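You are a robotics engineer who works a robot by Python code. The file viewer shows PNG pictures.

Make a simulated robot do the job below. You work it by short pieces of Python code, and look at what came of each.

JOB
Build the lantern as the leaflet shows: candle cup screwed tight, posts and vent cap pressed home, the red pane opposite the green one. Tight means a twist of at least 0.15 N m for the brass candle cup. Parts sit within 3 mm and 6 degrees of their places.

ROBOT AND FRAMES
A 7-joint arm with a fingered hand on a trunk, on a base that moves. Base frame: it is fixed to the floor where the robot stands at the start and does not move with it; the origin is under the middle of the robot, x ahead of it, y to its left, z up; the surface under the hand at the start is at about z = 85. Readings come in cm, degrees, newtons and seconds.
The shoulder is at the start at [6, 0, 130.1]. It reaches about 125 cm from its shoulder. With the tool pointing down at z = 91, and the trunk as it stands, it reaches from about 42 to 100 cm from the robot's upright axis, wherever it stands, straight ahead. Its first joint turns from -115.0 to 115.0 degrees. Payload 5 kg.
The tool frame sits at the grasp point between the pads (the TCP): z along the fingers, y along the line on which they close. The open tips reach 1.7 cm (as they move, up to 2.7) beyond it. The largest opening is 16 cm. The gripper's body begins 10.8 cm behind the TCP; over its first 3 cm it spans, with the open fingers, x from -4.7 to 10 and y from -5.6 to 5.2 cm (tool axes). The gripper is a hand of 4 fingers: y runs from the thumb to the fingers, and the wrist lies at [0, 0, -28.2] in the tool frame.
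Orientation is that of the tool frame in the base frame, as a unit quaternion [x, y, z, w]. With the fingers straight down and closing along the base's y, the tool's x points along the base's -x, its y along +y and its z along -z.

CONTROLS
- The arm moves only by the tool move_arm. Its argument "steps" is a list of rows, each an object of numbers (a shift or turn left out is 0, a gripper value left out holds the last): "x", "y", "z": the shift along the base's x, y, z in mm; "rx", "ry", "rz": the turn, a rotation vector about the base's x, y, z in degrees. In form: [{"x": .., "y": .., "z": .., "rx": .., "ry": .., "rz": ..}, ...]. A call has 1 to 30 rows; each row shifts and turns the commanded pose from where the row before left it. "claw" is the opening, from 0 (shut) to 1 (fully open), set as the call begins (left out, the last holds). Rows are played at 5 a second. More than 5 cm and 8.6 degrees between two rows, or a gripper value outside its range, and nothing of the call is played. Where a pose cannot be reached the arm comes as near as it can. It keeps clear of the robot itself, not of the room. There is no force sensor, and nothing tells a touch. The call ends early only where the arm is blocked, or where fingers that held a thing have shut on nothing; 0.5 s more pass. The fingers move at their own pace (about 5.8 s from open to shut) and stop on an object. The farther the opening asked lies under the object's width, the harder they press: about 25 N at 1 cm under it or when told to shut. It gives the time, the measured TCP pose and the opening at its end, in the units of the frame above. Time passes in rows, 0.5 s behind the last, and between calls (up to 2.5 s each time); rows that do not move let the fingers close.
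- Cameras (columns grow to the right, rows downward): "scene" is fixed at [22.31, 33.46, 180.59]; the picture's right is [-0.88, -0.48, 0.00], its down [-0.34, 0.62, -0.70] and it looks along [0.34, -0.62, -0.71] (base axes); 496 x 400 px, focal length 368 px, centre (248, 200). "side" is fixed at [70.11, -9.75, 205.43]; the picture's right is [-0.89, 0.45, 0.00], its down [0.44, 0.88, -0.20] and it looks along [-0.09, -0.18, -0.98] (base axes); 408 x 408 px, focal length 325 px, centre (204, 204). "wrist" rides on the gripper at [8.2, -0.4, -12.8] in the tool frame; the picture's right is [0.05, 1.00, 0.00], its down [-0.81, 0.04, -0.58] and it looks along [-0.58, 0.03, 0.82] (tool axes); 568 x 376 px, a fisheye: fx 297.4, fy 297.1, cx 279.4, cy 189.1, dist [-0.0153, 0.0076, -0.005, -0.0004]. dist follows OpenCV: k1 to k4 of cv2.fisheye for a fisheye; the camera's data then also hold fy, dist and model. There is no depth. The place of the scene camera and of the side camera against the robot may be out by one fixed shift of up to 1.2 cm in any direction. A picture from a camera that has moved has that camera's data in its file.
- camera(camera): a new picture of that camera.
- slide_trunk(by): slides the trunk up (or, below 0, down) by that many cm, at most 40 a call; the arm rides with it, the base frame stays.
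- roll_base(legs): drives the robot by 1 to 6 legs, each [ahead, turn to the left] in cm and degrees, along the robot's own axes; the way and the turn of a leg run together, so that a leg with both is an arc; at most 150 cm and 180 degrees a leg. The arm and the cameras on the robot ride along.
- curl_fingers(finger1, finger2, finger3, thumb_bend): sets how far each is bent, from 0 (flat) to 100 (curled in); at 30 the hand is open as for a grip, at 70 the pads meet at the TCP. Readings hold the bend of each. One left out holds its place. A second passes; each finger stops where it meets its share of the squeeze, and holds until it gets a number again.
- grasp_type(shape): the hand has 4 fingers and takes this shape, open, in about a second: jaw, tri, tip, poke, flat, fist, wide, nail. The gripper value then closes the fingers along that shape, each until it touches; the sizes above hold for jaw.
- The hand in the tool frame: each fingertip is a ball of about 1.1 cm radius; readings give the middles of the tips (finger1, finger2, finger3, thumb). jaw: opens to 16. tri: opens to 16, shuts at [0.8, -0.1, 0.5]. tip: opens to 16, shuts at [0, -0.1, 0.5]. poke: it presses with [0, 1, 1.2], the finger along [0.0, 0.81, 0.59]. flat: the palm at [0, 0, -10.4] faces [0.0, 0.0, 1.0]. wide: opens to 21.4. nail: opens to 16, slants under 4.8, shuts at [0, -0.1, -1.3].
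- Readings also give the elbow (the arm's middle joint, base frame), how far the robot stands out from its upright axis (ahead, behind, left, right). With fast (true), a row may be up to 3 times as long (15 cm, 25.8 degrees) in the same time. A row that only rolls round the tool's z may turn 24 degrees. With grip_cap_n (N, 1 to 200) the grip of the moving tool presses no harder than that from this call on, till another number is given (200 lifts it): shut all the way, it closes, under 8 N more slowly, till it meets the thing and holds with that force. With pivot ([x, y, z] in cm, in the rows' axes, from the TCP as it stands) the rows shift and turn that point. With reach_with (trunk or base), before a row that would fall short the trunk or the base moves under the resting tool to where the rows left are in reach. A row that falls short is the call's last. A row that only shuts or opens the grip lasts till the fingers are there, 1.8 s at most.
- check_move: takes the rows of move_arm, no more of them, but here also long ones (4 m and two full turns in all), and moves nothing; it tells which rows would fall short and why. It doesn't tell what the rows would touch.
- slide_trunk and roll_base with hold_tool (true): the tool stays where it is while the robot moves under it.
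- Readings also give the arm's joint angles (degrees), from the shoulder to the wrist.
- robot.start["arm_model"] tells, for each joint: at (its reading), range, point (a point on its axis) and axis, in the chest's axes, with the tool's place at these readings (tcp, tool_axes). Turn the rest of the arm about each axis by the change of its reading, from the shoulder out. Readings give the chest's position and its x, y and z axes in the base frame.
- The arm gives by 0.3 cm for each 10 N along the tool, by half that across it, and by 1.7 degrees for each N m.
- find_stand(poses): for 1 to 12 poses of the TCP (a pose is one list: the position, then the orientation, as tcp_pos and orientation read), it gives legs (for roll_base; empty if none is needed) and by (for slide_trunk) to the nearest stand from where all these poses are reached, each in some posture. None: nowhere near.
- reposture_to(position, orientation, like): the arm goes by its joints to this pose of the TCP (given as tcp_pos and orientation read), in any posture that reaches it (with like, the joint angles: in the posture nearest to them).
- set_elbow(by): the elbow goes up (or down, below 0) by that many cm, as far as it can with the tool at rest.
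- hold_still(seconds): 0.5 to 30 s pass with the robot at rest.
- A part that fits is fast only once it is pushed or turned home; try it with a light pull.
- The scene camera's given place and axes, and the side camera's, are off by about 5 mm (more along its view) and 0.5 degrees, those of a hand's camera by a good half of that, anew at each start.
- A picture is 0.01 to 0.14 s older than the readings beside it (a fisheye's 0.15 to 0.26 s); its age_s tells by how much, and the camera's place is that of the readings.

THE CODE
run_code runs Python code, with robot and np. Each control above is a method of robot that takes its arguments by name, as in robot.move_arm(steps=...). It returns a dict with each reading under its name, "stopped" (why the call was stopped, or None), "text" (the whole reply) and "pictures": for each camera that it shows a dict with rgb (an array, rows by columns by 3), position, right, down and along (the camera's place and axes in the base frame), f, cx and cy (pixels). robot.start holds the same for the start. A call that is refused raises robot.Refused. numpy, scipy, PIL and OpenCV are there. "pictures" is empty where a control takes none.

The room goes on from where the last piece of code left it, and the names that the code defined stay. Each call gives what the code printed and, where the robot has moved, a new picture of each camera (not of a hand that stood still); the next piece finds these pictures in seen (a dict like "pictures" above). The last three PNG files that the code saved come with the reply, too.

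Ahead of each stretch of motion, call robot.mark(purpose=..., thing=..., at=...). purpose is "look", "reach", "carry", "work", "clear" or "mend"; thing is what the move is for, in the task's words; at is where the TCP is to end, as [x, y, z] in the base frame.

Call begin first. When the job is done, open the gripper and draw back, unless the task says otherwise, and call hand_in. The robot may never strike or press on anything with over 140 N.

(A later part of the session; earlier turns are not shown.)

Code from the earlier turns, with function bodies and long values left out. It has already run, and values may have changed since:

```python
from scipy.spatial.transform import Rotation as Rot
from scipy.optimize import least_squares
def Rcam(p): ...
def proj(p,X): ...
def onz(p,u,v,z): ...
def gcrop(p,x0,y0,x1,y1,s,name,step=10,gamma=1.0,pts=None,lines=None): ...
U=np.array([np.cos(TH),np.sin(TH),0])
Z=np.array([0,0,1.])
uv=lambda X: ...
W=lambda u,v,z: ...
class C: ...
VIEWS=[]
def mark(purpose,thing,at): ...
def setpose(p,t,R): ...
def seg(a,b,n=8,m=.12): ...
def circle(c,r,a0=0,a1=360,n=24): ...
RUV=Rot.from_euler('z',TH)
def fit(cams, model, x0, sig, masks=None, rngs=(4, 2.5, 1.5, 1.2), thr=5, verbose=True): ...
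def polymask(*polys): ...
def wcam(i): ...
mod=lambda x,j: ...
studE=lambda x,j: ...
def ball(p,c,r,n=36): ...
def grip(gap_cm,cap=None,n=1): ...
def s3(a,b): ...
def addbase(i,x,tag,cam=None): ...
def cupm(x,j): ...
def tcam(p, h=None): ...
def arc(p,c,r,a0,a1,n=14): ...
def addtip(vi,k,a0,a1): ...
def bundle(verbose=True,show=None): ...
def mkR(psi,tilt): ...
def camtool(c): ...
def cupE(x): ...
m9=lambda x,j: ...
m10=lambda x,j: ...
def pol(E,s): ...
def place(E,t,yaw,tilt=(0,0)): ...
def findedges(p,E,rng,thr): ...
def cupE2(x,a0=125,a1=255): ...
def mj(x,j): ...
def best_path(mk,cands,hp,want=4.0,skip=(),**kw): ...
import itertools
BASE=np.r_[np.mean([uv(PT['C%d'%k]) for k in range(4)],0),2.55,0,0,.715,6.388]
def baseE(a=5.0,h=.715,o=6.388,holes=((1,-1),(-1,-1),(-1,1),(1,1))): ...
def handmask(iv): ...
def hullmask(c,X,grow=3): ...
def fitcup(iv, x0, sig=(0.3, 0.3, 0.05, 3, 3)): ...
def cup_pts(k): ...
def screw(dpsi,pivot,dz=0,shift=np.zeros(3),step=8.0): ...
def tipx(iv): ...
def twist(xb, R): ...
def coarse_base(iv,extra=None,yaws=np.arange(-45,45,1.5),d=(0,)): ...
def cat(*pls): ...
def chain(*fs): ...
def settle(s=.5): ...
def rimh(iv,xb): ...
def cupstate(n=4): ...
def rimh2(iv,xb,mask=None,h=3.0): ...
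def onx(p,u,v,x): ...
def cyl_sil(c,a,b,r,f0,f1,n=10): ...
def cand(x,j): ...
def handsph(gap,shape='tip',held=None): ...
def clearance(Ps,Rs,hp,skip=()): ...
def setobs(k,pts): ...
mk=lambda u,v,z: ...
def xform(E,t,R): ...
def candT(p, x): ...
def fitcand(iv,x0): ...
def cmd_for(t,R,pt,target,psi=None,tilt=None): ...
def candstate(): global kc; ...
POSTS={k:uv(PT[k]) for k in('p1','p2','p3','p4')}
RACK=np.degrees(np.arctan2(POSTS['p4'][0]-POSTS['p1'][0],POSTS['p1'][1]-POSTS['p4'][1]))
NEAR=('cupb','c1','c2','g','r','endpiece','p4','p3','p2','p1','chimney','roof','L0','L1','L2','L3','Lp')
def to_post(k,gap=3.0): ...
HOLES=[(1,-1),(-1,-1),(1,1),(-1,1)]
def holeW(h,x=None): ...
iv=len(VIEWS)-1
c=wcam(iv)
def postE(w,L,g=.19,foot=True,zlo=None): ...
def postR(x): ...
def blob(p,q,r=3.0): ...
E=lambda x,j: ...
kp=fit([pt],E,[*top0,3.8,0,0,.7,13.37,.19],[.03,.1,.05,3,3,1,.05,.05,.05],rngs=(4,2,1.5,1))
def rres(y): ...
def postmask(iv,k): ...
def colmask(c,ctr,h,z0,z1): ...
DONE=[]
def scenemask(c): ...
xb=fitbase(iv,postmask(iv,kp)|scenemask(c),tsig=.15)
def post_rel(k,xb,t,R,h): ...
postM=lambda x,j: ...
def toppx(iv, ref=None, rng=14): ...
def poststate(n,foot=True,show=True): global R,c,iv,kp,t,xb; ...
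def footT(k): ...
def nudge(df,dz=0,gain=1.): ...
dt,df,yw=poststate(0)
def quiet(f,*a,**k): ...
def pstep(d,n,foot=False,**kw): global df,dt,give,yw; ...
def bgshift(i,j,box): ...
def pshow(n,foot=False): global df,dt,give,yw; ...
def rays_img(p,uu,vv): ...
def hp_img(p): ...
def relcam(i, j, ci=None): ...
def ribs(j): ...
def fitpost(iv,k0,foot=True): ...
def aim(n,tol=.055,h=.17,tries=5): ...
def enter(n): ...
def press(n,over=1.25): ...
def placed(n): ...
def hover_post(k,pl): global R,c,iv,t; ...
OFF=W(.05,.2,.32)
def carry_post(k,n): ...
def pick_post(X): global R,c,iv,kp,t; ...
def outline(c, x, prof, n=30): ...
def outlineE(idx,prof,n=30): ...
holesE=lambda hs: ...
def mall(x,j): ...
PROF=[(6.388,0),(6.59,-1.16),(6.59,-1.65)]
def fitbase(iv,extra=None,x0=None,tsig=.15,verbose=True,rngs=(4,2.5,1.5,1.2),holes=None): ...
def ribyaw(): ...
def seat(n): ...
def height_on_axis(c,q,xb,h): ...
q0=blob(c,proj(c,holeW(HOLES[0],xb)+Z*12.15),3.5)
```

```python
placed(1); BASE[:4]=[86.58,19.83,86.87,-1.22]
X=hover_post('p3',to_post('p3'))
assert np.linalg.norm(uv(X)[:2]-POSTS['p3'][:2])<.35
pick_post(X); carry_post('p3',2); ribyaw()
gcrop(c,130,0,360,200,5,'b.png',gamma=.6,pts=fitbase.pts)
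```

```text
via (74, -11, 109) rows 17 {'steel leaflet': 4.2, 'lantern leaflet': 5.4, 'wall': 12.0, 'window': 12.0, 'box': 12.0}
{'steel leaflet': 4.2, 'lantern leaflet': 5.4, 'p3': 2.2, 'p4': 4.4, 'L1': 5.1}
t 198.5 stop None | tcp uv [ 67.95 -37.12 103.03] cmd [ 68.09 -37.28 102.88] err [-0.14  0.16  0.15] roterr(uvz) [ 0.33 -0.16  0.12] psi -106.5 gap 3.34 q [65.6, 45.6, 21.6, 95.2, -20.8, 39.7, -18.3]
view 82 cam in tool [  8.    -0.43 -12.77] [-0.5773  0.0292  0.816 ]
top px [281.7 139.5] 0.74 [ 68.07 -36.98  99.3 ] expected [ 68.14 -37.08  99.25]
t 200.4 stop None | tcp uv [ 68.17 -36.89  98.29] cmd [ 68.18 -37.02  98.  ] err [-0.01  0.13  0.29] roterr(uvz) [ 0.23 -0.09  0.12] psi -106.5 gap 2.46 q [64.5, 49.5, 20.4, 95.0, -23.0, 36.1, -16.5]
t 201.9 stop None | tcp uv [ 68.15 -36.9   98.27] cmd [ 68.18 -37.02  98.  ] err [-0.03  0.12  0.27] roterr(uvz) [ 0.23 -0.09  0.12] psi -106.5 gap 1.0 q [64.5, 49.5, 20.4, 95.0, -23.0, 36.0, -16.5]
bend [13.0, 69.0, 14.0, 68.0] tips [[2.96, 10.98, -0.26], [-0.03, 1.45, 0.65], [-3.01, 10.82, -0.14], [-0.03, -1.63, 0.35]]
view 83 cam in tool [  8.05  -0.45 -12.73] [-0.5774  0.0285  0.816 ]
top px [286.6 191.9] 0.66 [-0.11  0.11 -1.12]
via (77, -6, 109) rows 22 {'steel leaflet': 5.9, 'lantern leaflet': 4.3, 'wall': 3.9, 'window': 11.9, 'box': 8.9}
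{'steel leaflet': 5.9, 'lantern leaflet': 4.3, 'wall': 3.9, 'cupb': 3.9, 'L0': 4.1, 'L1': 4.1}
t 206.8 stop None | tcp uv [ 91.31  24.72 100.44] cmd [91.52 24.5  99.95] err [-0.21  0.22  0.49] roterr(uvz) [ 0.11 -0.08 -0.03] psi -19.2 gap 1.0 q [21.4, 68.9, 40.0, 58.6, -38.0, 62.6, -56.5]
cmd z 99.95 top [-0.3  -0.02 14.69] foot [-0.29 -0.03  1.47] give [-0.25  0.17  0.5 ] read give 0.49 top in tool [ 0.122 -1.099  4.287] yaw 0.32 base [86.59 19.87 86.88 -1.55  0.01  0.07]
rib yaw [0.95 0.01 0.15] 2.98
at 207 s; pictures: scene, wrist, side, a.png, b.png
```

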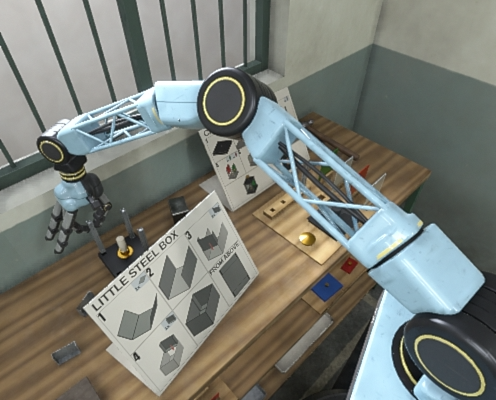

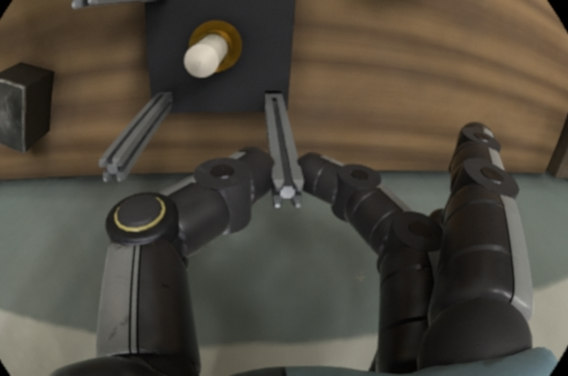

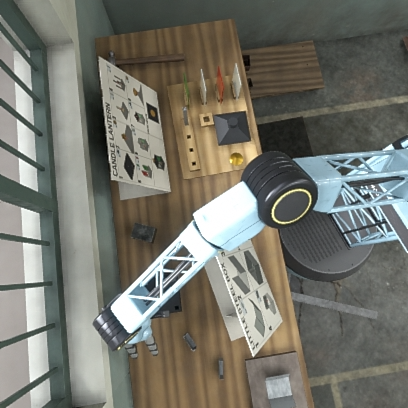

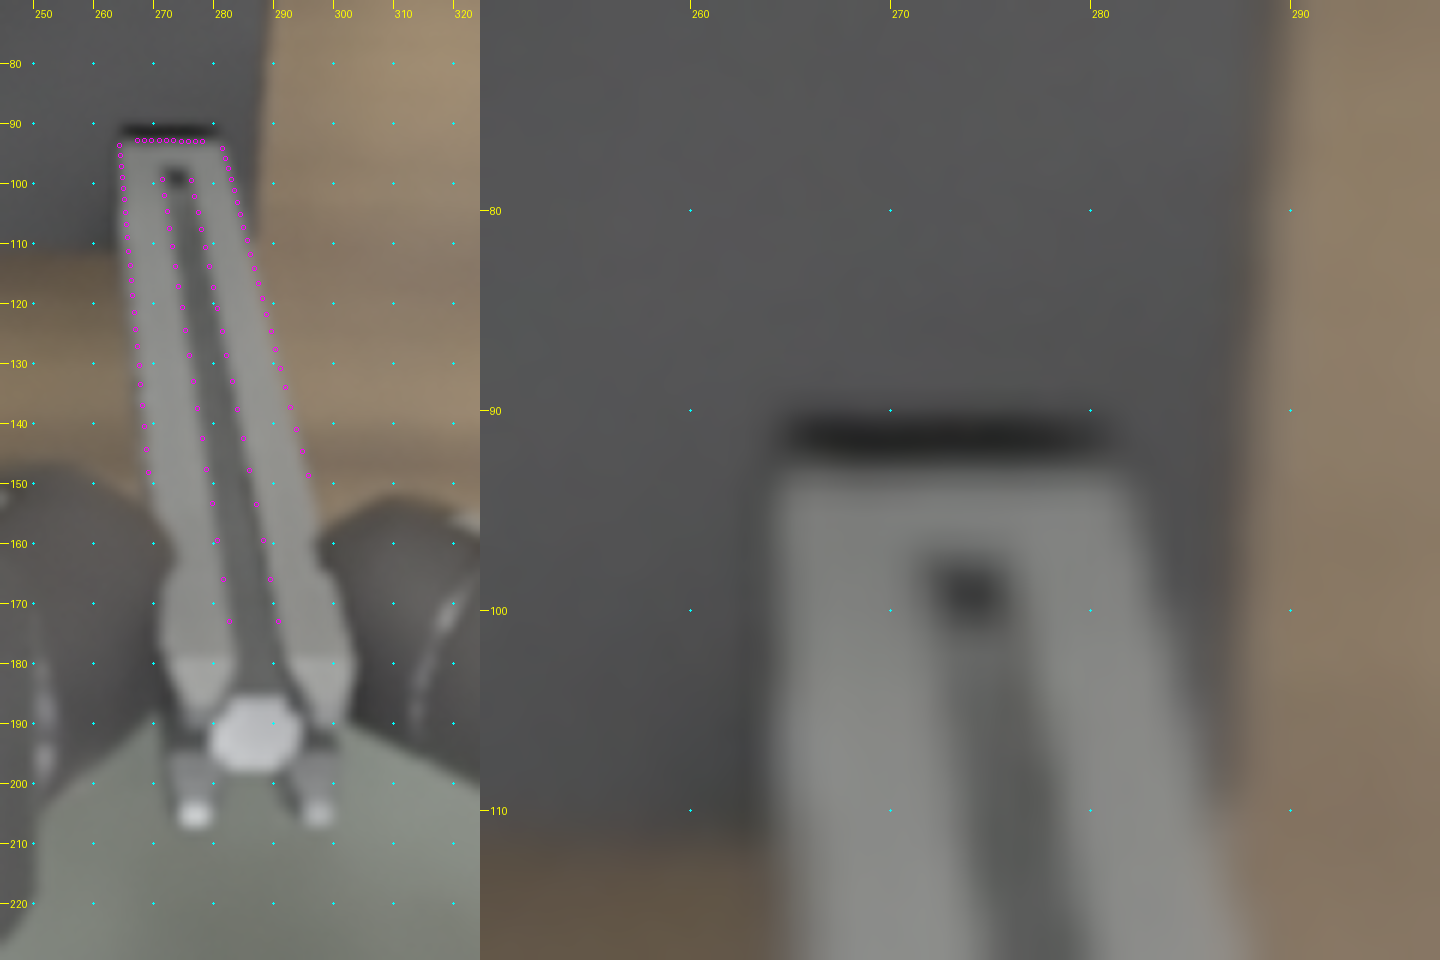

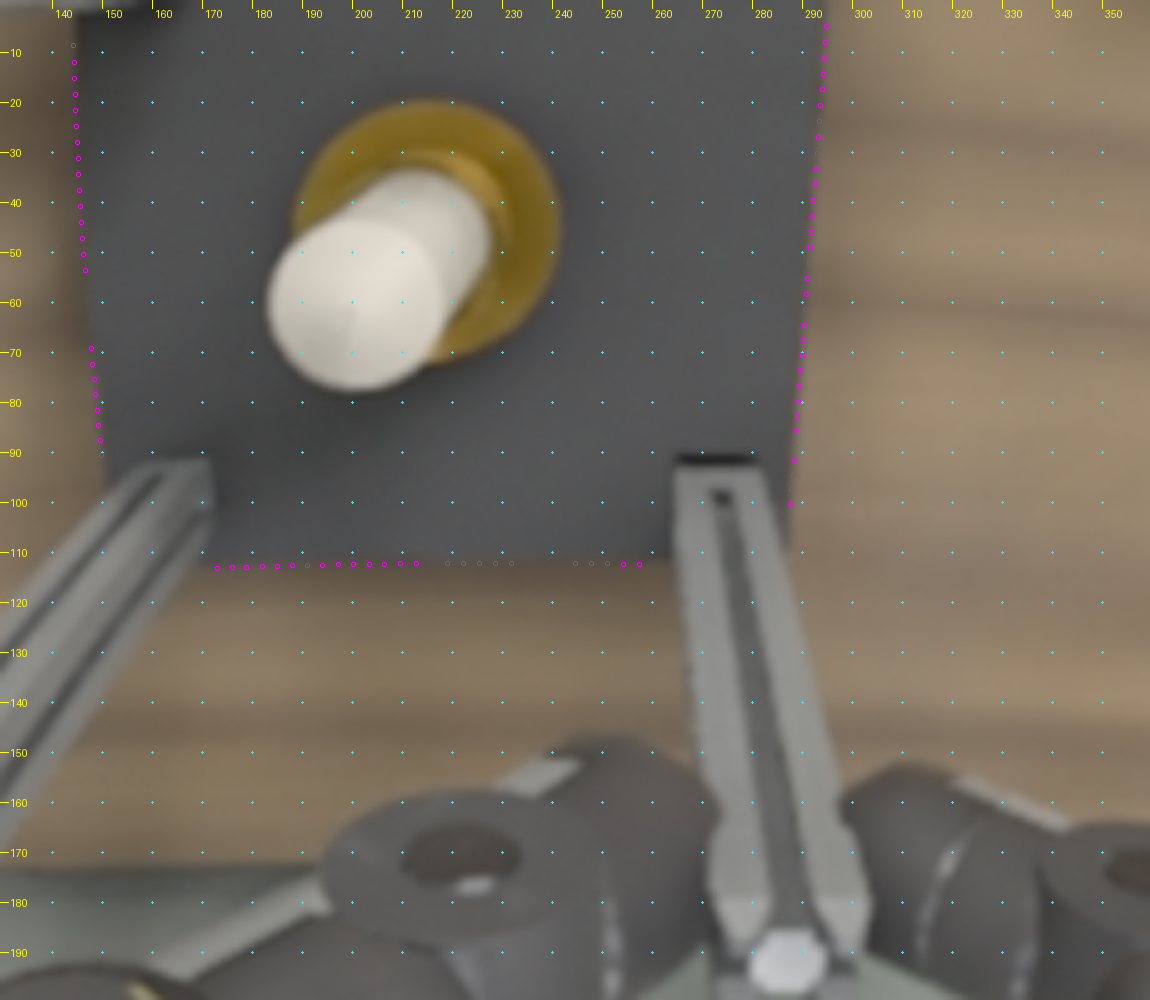

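```python
print('hole edge predicted at',proj(c,holeW(HOLES[2],xb)-.712*U).round(1))
def aim(n,tol=.065,h=.17,tries=5):
    for i in range(tries):
        e=uv(df)
        if np.abs(e[:2]).max()<=tol and .04<e[2]<.45: return True
        d=-.9*df*np.array([1,1,0]); d[2]=h-df[2] if abs(h-df[2])>.07 else 0
        pstep(d,n,foot=True)
    e=uv(df); return np.abs(e[:2]).max()<=tol and .04<e[2]<.45
def press(n,over=1.15):
    mark('work','post',C.p-Z*(dt[2]-12.12))
    pstep(-dt*np.array([.8,.8,0])-Z*(dt[2]-12.12+over),n,vmax=.4)
def enter(n):
    pstep(-.5*df*np.array([1,1,0])-Z*(df[2]+.5),n,vmax=.3)
    return df[2]<-.22
seat(2); print(height_on_axis(c,toppx(iv)[0],xb,HOLES[2]))
```

```text
hole edge predicted at [272.1  91.4]
cmd z 98.68 top [ 0.14 -0.06 13.38] foot [ 0.14 -0.07  0.16] give [-0.09  0.1   0.44] read give 0.38 top in tool [ 0.128 -1.114  4.32 ] yaw 0.22 base [86.63 19.8  86.87 -1.44 -0.06  0.06]
cmd z 98.68 top [ 0.08 -0.01 13.38] foot [ 0.11 -0.01  0.16] give [-0.03  0.08  0.46] read give 0.43 top in tool [ 0.127 -1.098  4.291] yaw 0.28 base [86.65 19.82 86.84 -1.48  0.02  0.07]
cmd z 98.68 top [ 0.05 -0.05 13.38] foot [ 0.1  -0.04  0.16] give [0.04 0.04 0.46] read give 0.35 top in tool [ 0.124 -1.098  4.254] yaw 0.15 base [86.64 19.75 86.79 -1.34 -0.13  0.06]
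cmd z 98.68 top [-0.12  0.1  13.35] foot [-0.06  0.12  0.13] give [-0.05  0.15  0.43] read give 0.41 top in tool [ 0.123 -1.097  4.231] yaw 0.42 base [86.62 19.82 86.81 -1.62  0.03  0.03]
cmd z 98.68 top [-0.06 -0.   13.31] foot [0.   0.   0.09] give [-0.04  0.15  0.39] read give 0.32 top in tool [ 0.125 -1.098  4.252] yaw 0.29 base [86.56 19.91 86.83 -1.49  0.02  0.05]
cmd z 98.1 top [-0.04 -0.05 12.79] foot [ 0.03 -0.02 -0.43] give [-0.01  0.11  0.46] read give 0.38 top in tool [ 0.121 -1.097  4.116] yaw 0.24 base [86.65 19.86 86.83 -1.46  0.03  0.07]
cmd z 96.28 top [-0.06  0.01 12.19] foot [ 0.1   0.04 -1.03] give [-0.05  0.11  1.5 ] read give 1.3 top in tool [ 0.161 -1.271  4.271] yaw 0.27 base [86.63 19.82 86.83 -1.46 -0.01  0.04]
cmd z 97.62 top [-0.05  0.01 12.2 ] foot [ 0.02  0.01 -1.02] give [-0.05  0.13  0.33] read give 0.18 top in tool [ 0.118 -1.115  4.257] yaw 0.26 base [86.61 19.79 86.77 -1.41 -0.04  0.07]
cmd z 97.62 top [-0.04  0.02 12.14] foot [ 0.02  0.02 -1.08] give [-0.04  0.2   0.38] read give 0.31 top in tool [ 0.049 -1.008  4.196] yaw 0.35 base [86.63 19.83 86.85 -1.5   0.07  0.07]
free give 0.45 hand sprang up 0.05 top in tool moved 0.11 post moved -0.06
(np.float64(12.07), np.float64(0.81))
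at 220 s; pictures: scene, wrist, side, a.png
```

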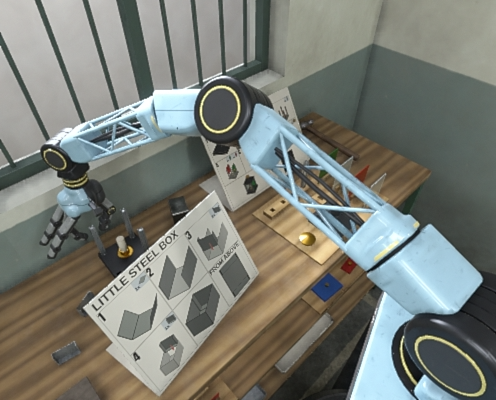

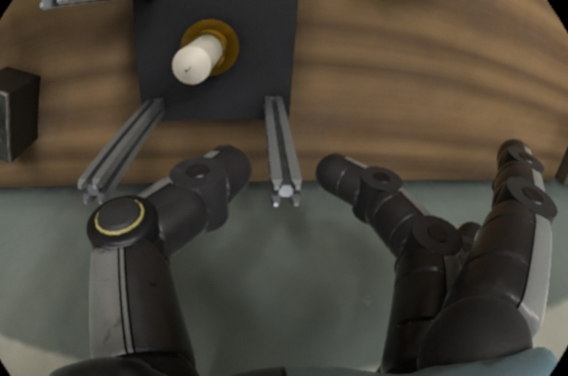

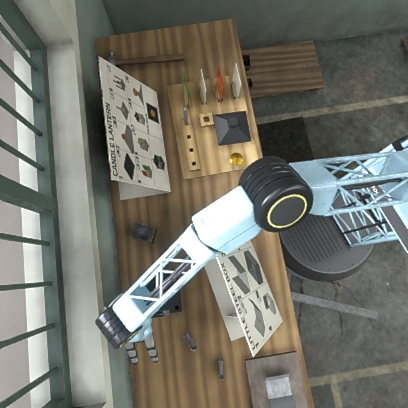

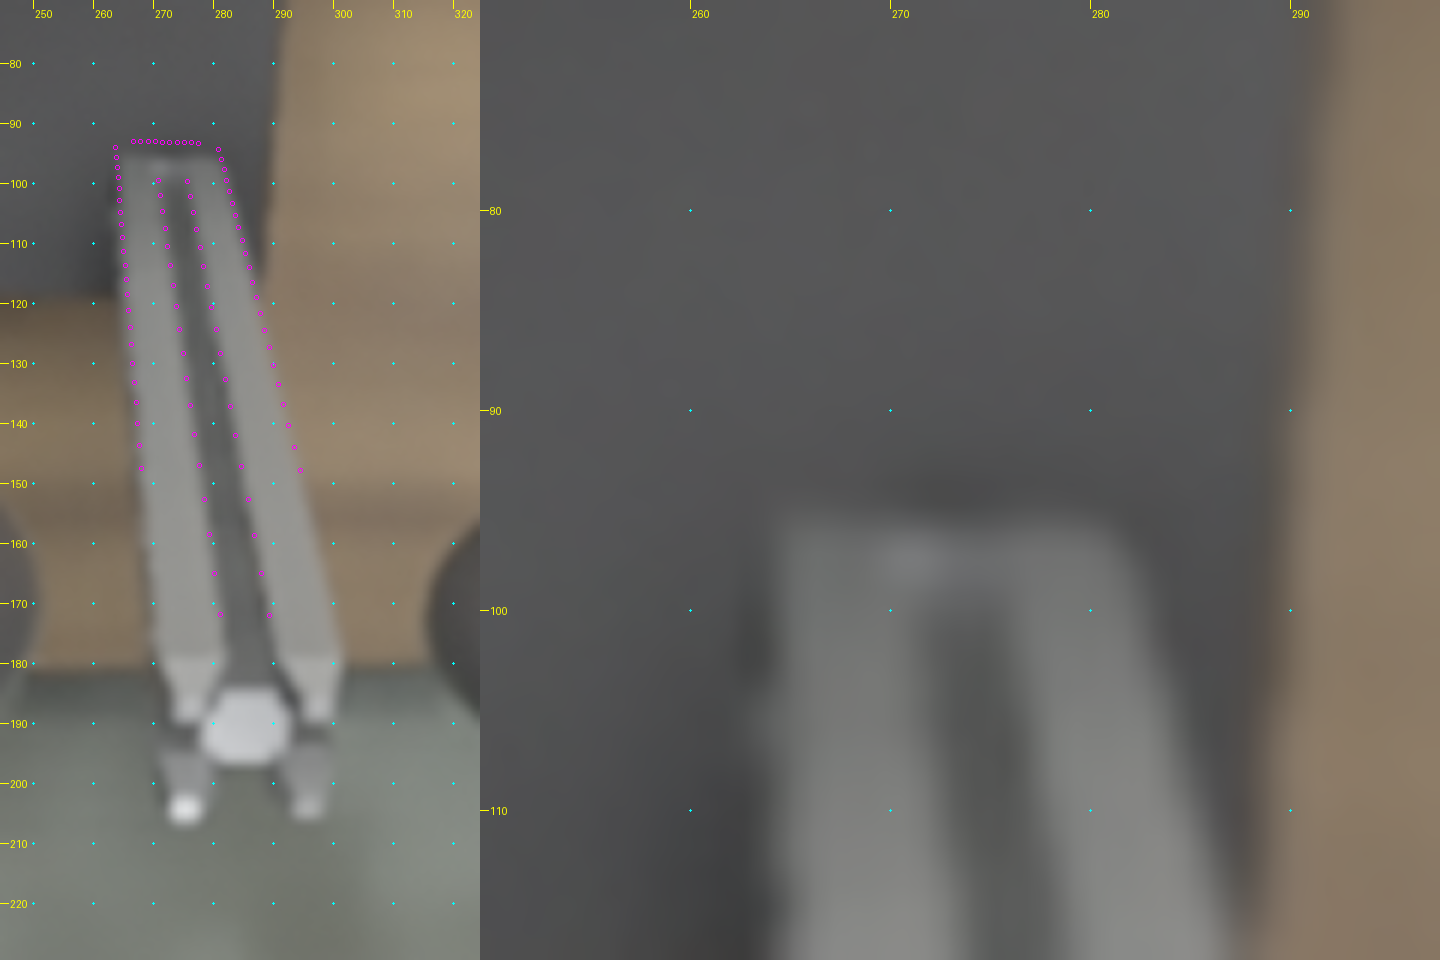

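```python
def springback(i,j,n):
    ci=wcam(i); x=fitbase(i,postmask(i,kp)|scenemask(ci),verbose=False)
    Xs=[W(*x[:3])+Z*7.7,W(*x[:3])+Z*1.2-U*1.5]+[holeW(h,x)+Z*z for h in DONE for z in (12.1,.3)]+[W(87.4,1.2,90),W(85,-3.1,90),W(80.6,34.2,89),W(77.5,38.5,89),holeW(HOLES[n],x)-U*.7]
    m=handmask(i)|handmask(j); o=[]
    for X in Xs:
        q=proj(ci,X).round().astype(int); a=(q[0]-13,q[1]-13,q[0]+13,q[1]+13)
        if min(a)<0 or a[2]>567 or a[3]>375 or m[a[1]:a[3],a[0]:a[2]].mean()>.05: continue
        try: o.append((X,bgshift(i,j,a)))
        except Exception: pass
    cam=lambda y:setpose(ci,ci['position']+W(*y[:3]),Rot.from_rotvec(np.radians(y[3:]))*Rot.from_matrix(Rcam(ci)))
    s=least_squares(lambda y:np.r_[np.concatenate([proj(cam(y),X)-proj(ci,X)-d for X,d in o])/.15,y[3:]/.15],np.zeros(6),loss='soft_l1')
    T=holeW(HOLES[n],x)+Z*12.15; q=proj(ci,T).round().astype(int)
    print(len(o),'features; camera moved',s.x.round(3),'top shift if the post stood',(proj(cam(s.x),T)-proj(ci,T)).round(2),'seen',(toppx(j)[0]-toppx(i)[0]).round(2))
springback(iv-1,iv,2)
```

```text
4 features; camera moved [-0.049  0.043  0.08  -0.023 -0.119  0.042] top shift if the post stood [-1.29 -0.76] seen [-1.6 -1.4]
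at 220 s; pictures: none, as the robot has not moved
```

```python
placed(2); BASE[:4]=[86.6,19.83,86.85,-1.35]
def to_post(k,gap=3.0):
    u0,v0,z0=uv(C.p); hp=handsph(gap+.5); P_=POSTS[k]
    mk=lambda u,v,z:[W(u0,v0,max(z0+8.5,103)),W(u,v,z),W(P_[0],P_[1],103.2)-OFF]
    pl,cl=best_path(mk,list(itertools.product((74,77,80,83),(-16,-11,-6),(109,113,117,121))),hp,skip=NEAR,psi=-108+RACK,tilt=(-3.8,0,0),blend=[4,14],turn=(.2,.95))
    cl2=clearance(pl['Ps'][3:],pl['Rs'][3:],hp); print({a:b for a,b in cl2.items() if b<6}); assert min(cl.values())>3 and min(cl2.values())>1.2
    return pl
X=hover_post('p4',to_post('p4'))
assert np.linalg.norm(uv(X)[:2]-POSTS['p4'][:2])<.35
OFF=W(.02,.13,.35)
pick_post(X); carry_post('p4',3); ribyaw()
gcrop(c,130,40,360,240,5,'b.png',gamma=.6,pts=fitbase.pts)
```

```text
via (77, -6, 109) rows 21 {'steel leaflet': 6.4, 'lantern leaflet': 4.1, 'wall': 4.5, 'window': 12.0, 'box': 12.0}
{'lantern leaflet': 4.1, 'p4': 2.2, 'L0': 5.6, 'L2': 5.7}
t 224.5 stop None | tcp uv [ 68.14 -42.49 103.16] cmd [ 68.19 -42.72 102.88] err [-0.05  0.23  0.28] roterr(uvz) [ 0.49 -0.13 -0.03] psi -106.5 gap 3.27 q [68.5, 48.3, 21.7, 89.5, -20.1, 42.8, -23.0]
view 94 cam in tool [  8.1   -0.48 -12.82] [-0.5765  0.0317  0.8164]
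top px [282.1 142.7] 0.68 [ 68.28 -42.56  99.3 ] expected [ 68.24 -42.52  99.28]
t 226.5 stop None | tcp uv [ 68.17 -42.39  98.04] cmd [ 68.33 -42.71  97.89] err [-0.17  0.32  0.15] roterr(uvz) [ 0.23 -0.09  0.12] psi -106.5 gap 2.43 q [67.5, 52.0, 20.5, 89.2, -21.7, 39.3, -21.9]
t 228.0 stop None | tcp uv [ 68.18 -42.38  98.02] cmd [ 68.33 -42.71  97.89] err [-0.15  0.33  0.13] roterr(uvz) [ 0.23 -0.09  0.12] psi -106.5 gap 1.06 q [67.5, 52.0, 20.5, 89.2, -21.7, 39.3, -21.9]
bend [14.0, 69.0, 13.0, 67.0] tips [[2.96, 11.1, -0.4], [0.01, 1.43, 0.52], [-3.06, 11.15, -0.37], [0.02, -1.62, 0.32]]
view 95 cam in tool [  7.95  -0.41 -12.99] [-0.5744  0.0298  0.8181]
top px [287.2 192.1] 0.67 [-0.04  0.13 -1.23]
via (77, -6, 109) rows 23 {'steel leaflet': 4.8, 'lantern leaflet': 4.3, 'wall': 11.5, 'window': 12.0, 'box': 10.0}
{'steel leaflet': 4.8, 'lantern leaflet': 4.3, 'cupb': 4.1, 'L1': 2.7}
t 233.1 stop None | tcp uv [ 81.79  24.78 100.3 ] cmd [81.66 24.78 99.78] err [0.13 0.   0.52] roterr(uvz) [ 0.37 -0.28  0.09] psi -19.3 gap 1.07 q [25.8, 60.0, 40.0, 80.9, -39.3, 51.7, -47.7]
cmd z 99.78 top [ 0.11 -0.13 14.76] foot [ 0.2  -0.15  1.54] give [ 0.13 -0.01  0.59] read give 0.53 top in tool [ 0.158 -1.229  4.688] yaw -0.07 base [86.58 19.85 86.84 -1.25 -0.02  0.03]
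rib yaw [ 0.11  0.01 -0.02] 0.28
at 234 s; pictures: scene, wrist, side, a.png, b.png
```

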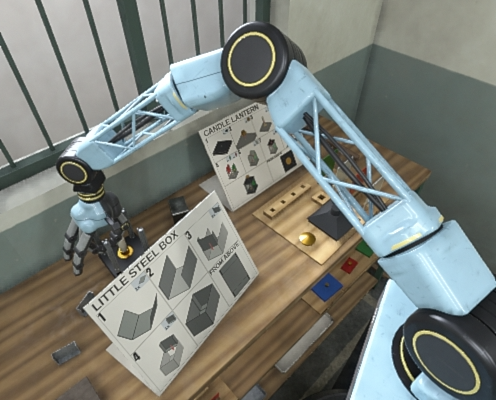

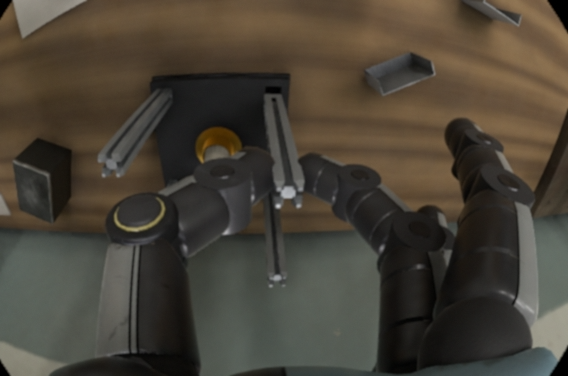

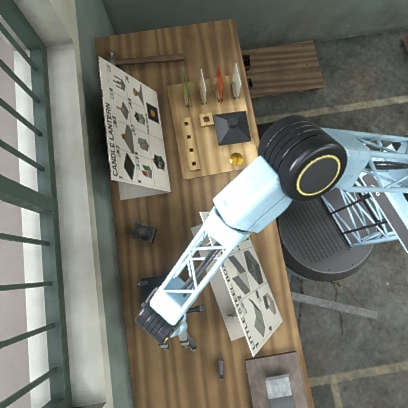

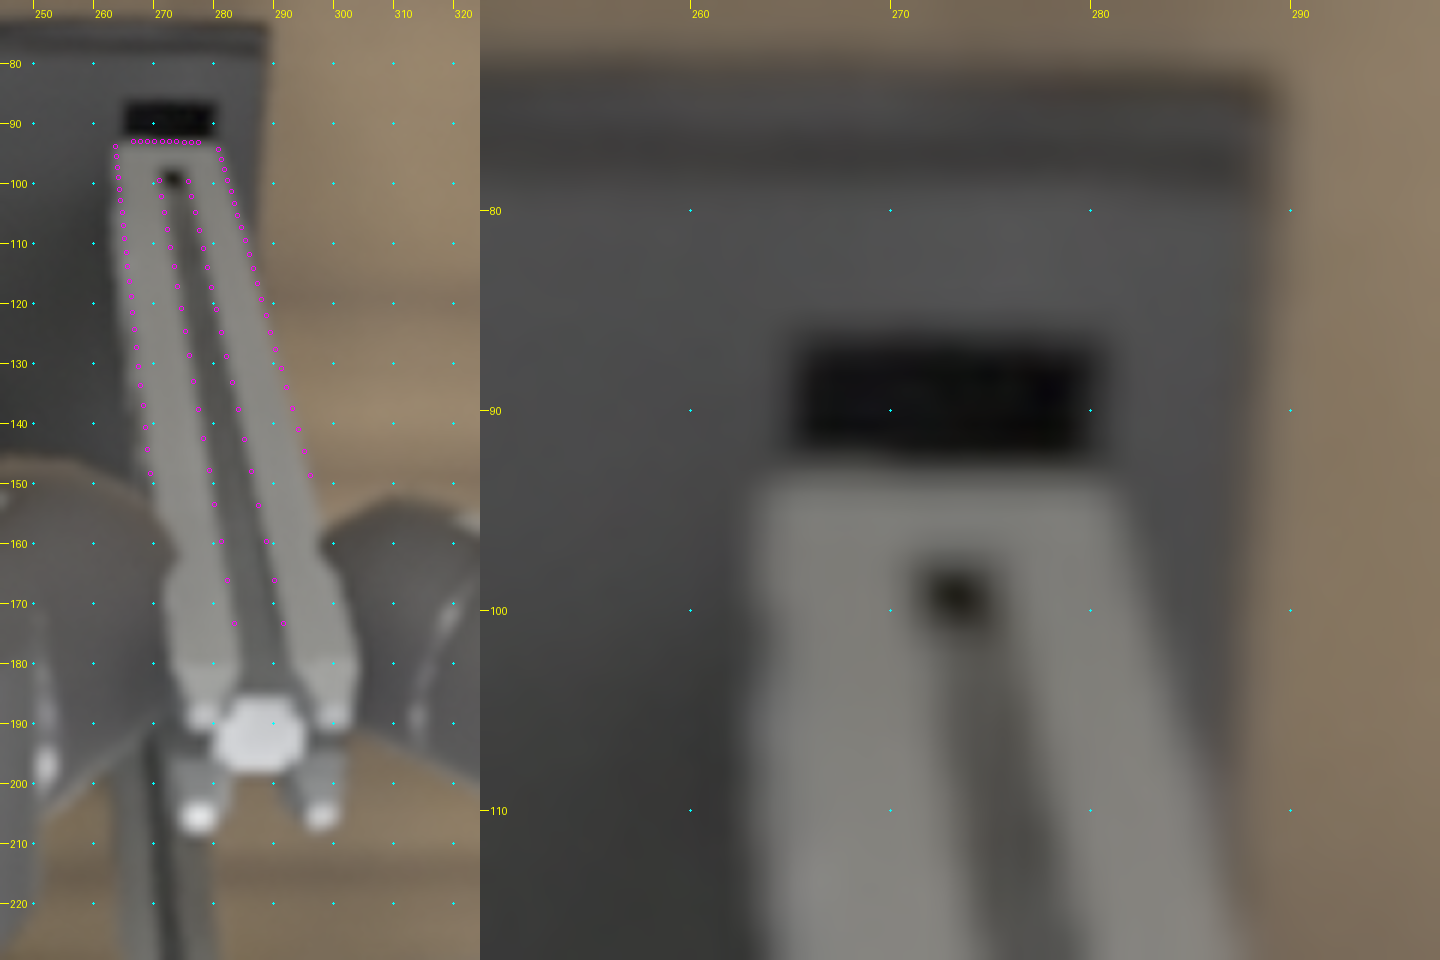

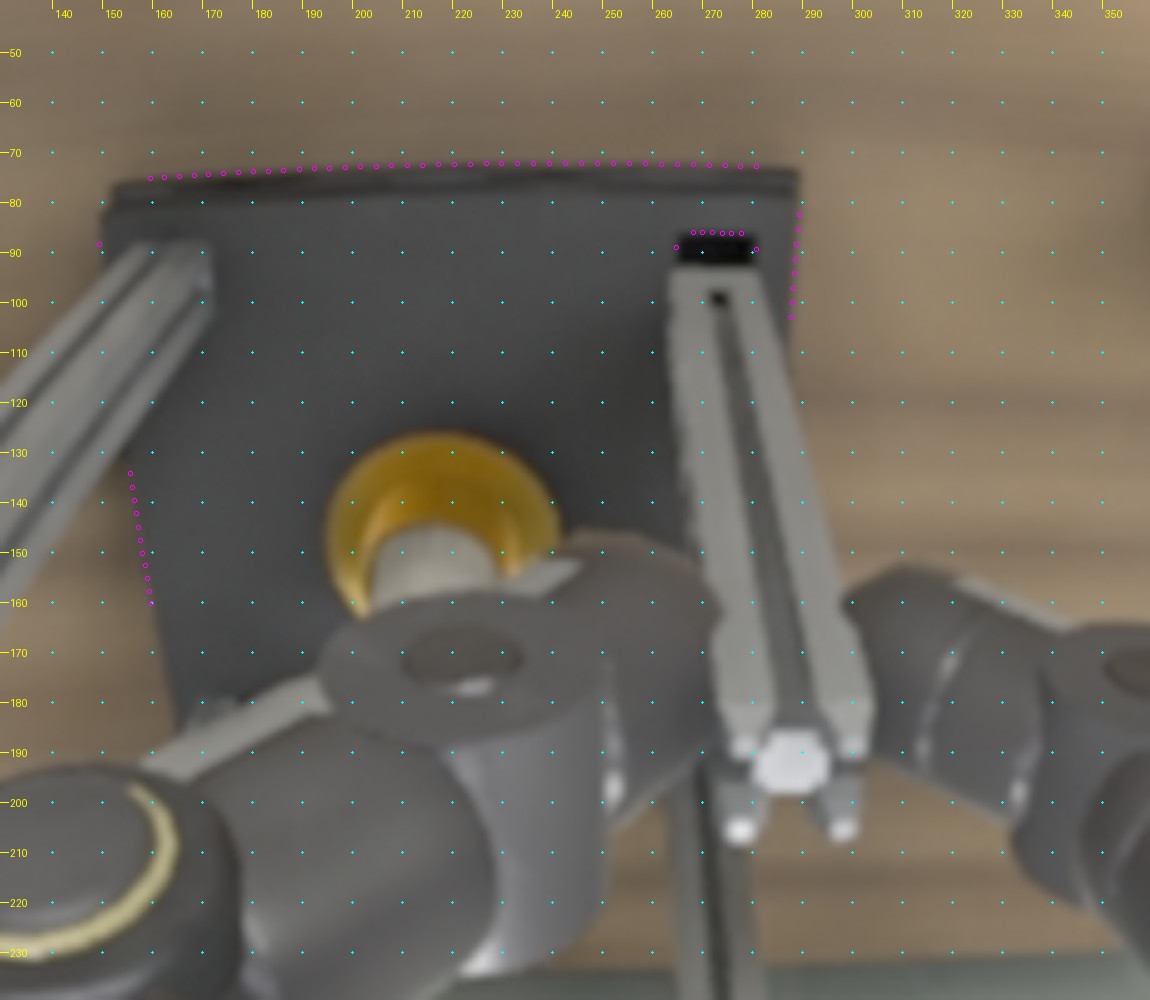

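```python
import inspect
ok=seat(3); print(ok)
iv=len(VIEWS)-1; c=wcam(iv); print(toppx(iv), height_on_axis(c,toppx(iv)[0],xb,HOLES[3]))
gcrop(c,180,90,400,330,4,'a.png',step=20,gamma=.7)
```

```text
cmd z 98.44 top [-0.12  0.19 13.29] foot [-0.01  0.09  0.07] give [0.1  0.14 0.46] read give 0.36 top in tool [ 0.167 -1.228  4.951] yaw -0.14 base [86.56 19.89 86.81 -1.13 -0.02 -0.04]
cmd z 98.54 top [-0.12  0.19 13.3 ] foot [-0.    0.1   0.08] give [0.1  0.23 0.37] read give 0.27 top in tool [ 0.167 -1.227  4.948] yaw -0.15 base [86.56 19.88 86.8  -1.13 -0.02 -0.04]
cmd z 98.63 top [-0.1   0.09 13.45] foot [-0.07  0.01  0.23] give [0.11 0.22 0.43] read give 0.35 top in tool [ 0.157 -1.228  4.649] yaw -0.21 base [86.69 19.92 86.84 -1.08  0.01  0.01]
cmd z 98.63 top [-0.07  0.09 13.44] foot [-0.04  0.01  0.22] give [0.07 0.23 0.42] read give 0.36 top in tool [ 0.155 -1.227  4.635] yaw -0.2 base [86.66 19.9  86.86 -1.1   0.    0.  ]
cmd z 97.91 top [ 0.04  0.05 12.66] foot [ 0.09 -0.02 -0.56] give [0.17 0.2  0.36] read give 0.39 top in tool [ 0.154 -1.227  4.52 ] yaw -0.33 base [86.67 19.8  86.91 -0.99 -0.04 -0.01]
cmd z 96.22 top [-0.02  0.   12.29] foot [ 0.11  0.01 -0.93] give [0.15 0.14 1.47] read give 1.35 top in tool [ 0.225 -1.442  4.432] yaw -0.21 base [86.58 19.85 86.75 -1.12  0.02 -0.05]
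not down
False
(array([289.2, 194.9]), 0.8437787294387817) (np.float64(12.28), np.float64(0.07))
at 242 s; pictures: scene, wrist, side, a.png
```

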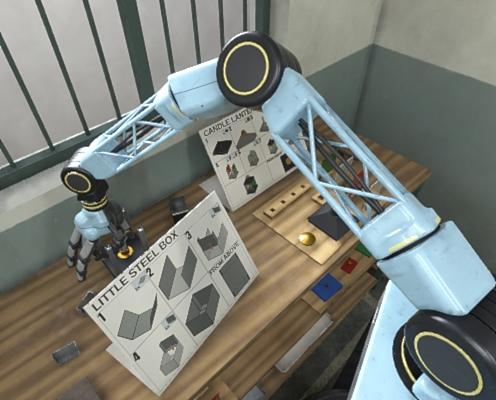

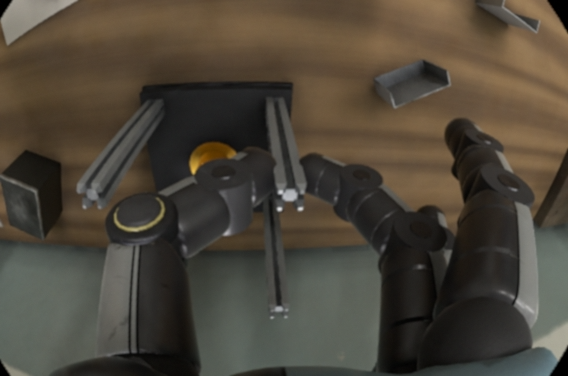

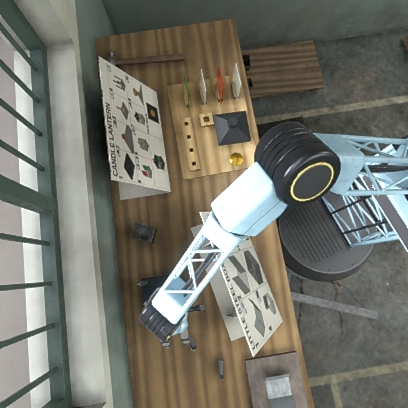

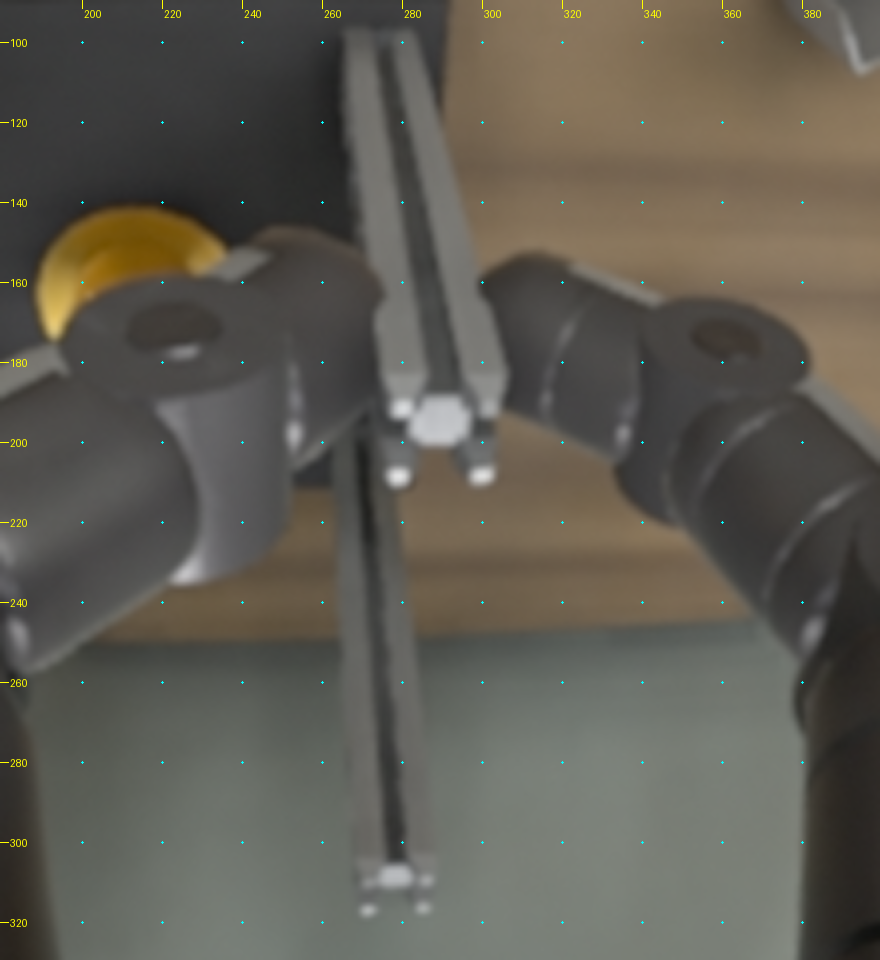

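```python
gcrop(c,70,170,120,220,14,'a.png',step=10,gamma=.7); gcrop(c,255,285,305,335,14,'b.png',step=10,gamma=.7); gcrop(c,130,70,310,130,6,'c.png',step=10,gamma=.5)
```

```text
at 242 s; pictures: a.png, b.png, c.png
```

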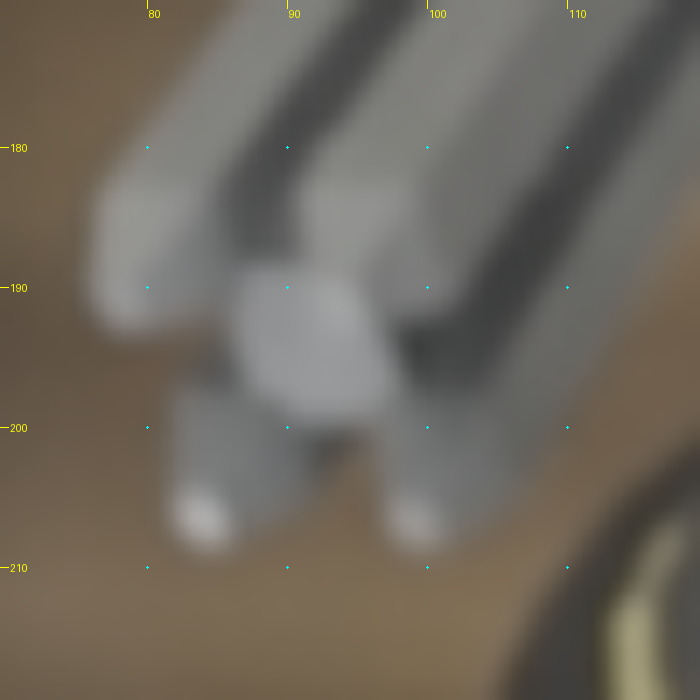

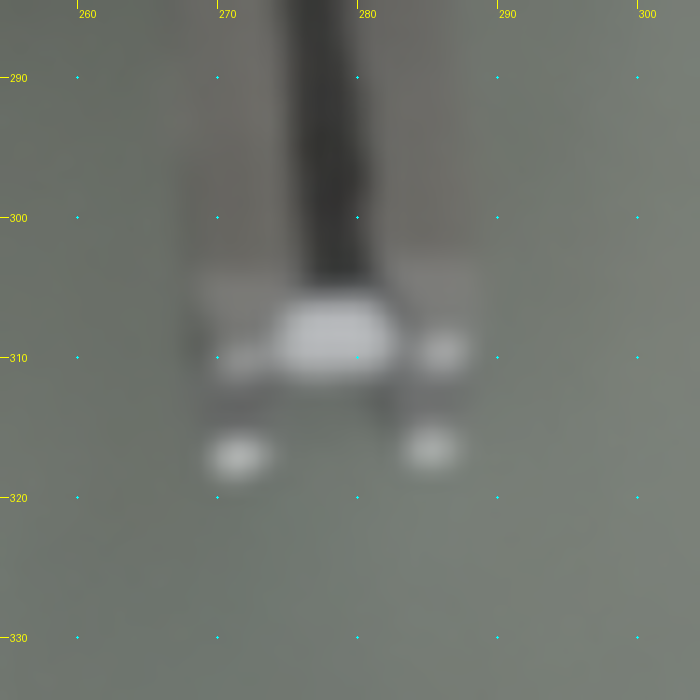

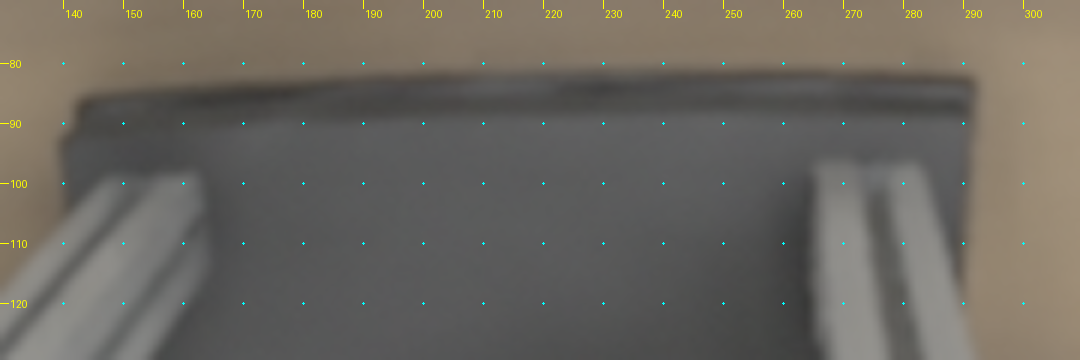

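```python
q1=np.array([91.6,194.0]); q2=blob(c,(278.4,308.6),5); q3=toppx(iv)[0]
for n,q in((1,q1),(2,q2),(3,q3)): print(n,q,height_on_axis(c,q,xb,HOLES[n]), uv(onz(c,*q,99.0)) if False else '')
# far tips
for n,qs in((1,[(83.9,206.7),(99,206.8)]),(2,[(271.5,317),(285.2,316.5)]),(3,[(279,208.5),(300,208.5)])):
    for q,sv in zip(qs,(-1,1)):
        q=blob(c,q,2.5); H=holeW(HOLES[n],xb)+(RUV*Rot.from_euler('z',xb[3],degrees=True)).apply([.496,.496*sv,0]); hs=np.linspace(11,14,601); e=np.linalg.norm(proj(c,H+hs[:,None]*Z)-q,axis=1); print(n,q.round(1),hs[e.argmin()].round(2),e.min().round(2))
```

```text
1 [ 91.6 194. ] (np.float64(12.23), np.float64(0.5)) 
2 [278.36643586 308.62615014] (np.float64(12.29), np.float64(0.19)) 
3 [289.2 194.9] (np.float64(12.28), np.float64(0.07)) 
1 [ 84.  206.5] 12.62 0.57
1 [ 99.1 206.7] 12.63 0.94
2 [271.6 317.2] 12.7 0.1
2 [285.3 316.6] 12.69 0.31
3 [279.2 208.6] 12.66 0.5
3 [300.1 208.4] 12.66 0.26
at 242 s; pictures: none, as the robot has not moved
```

```python
n=3; g0=.40
pstep(Z*(give[2]+.19-(g0-.1)),n); a,za,ga=dt[2],kp[2],give[2]
iv=len(VIEWS)-1; c=wcam(iv); print(height_on_axis(c,toppx(iv)[0],xb,HOLES[3]),height_on_axis(c,blob(c,(279,301),6),xb,HOLES[2]))
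gcrop(c,180,90,400,330,4,'a.png',step=20,gamma=.7)
```

```text
cmd z 97.58 top [-0.02 -0.02 12.25] foot [ 0.02 -0.02 -0.97] give [0.14 0.14 0.25] read give 0.11 top in tool [ 0.192 -1.257  4.331] yaw -0.21 base [86.54 19.83 86.76 -1.14  0.01 -0.08]
(np.float64(12.24), np.float64(0.35)) (np.float64(12.27), np.float64(1.3))
at 243 s; pictures: scene, wrist, side, a.png
```

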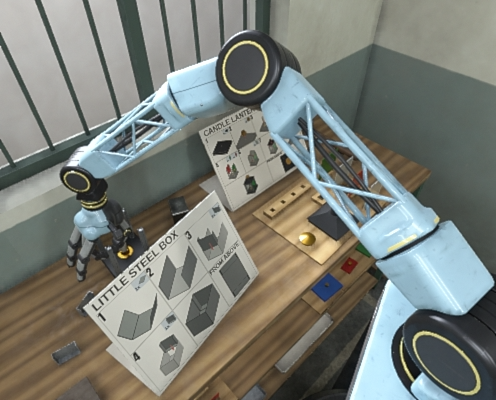

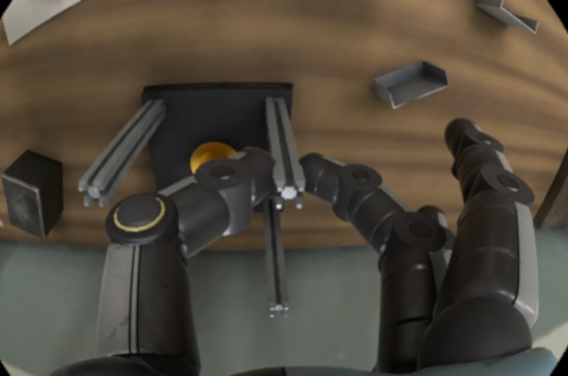

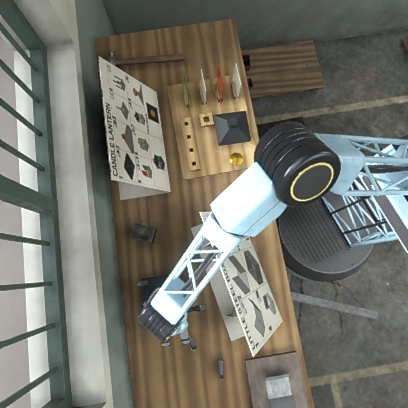

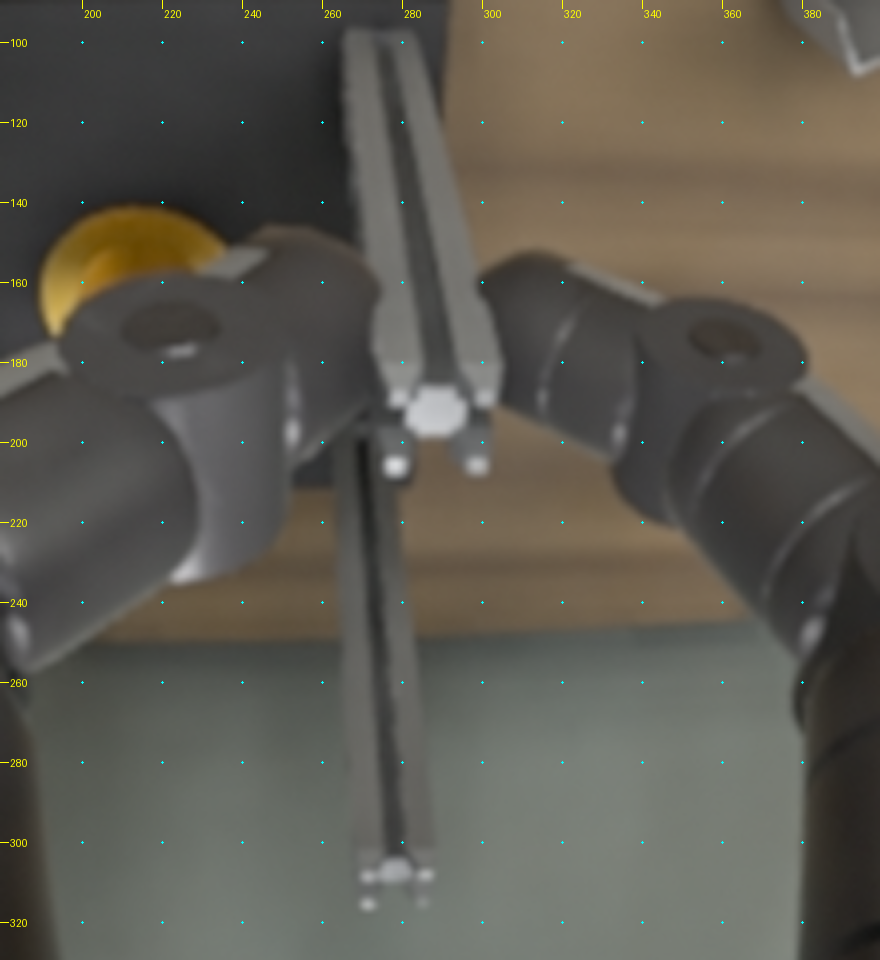

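```python
mark('clear','post',C.p+Z*7)
quiet(grip,3.2); pshow(3); print('hand sprang up',round(give[2]-ga,2),'post moved',round(dt[2]-a,2))
iv=len(VIEWS)-1; c=wcam(iv); print(height_on_axis(c,toppx(iv)[0],xb,HOLES[3]),height_on_axis(c,blob(c,(279,305),6),xb,HOLES[2]))
placed(3)
gcrop(c,180,90,400,330,4,'a.png',step=20,gamma=.7)
```

```text
cmd z 97.58 top [-0.06 -0.03 12.28] foot [-0.01 -0.01 -0.94] give [0.1  0.07 0.39] read give 0.29 top in tool [ 0.242 -1.141  4.265] yaw -0.18 base [86.58 19.85 86.81 -1.24 -0.03 -0.04]
hand sprang up 0.14 post moved 0.03
(np.float64(12.2), np.float64(0.39)) (np.float64(12.25), np.float64(1.08))
at 245 s; pictures: scene, wrist, side, a.png
```

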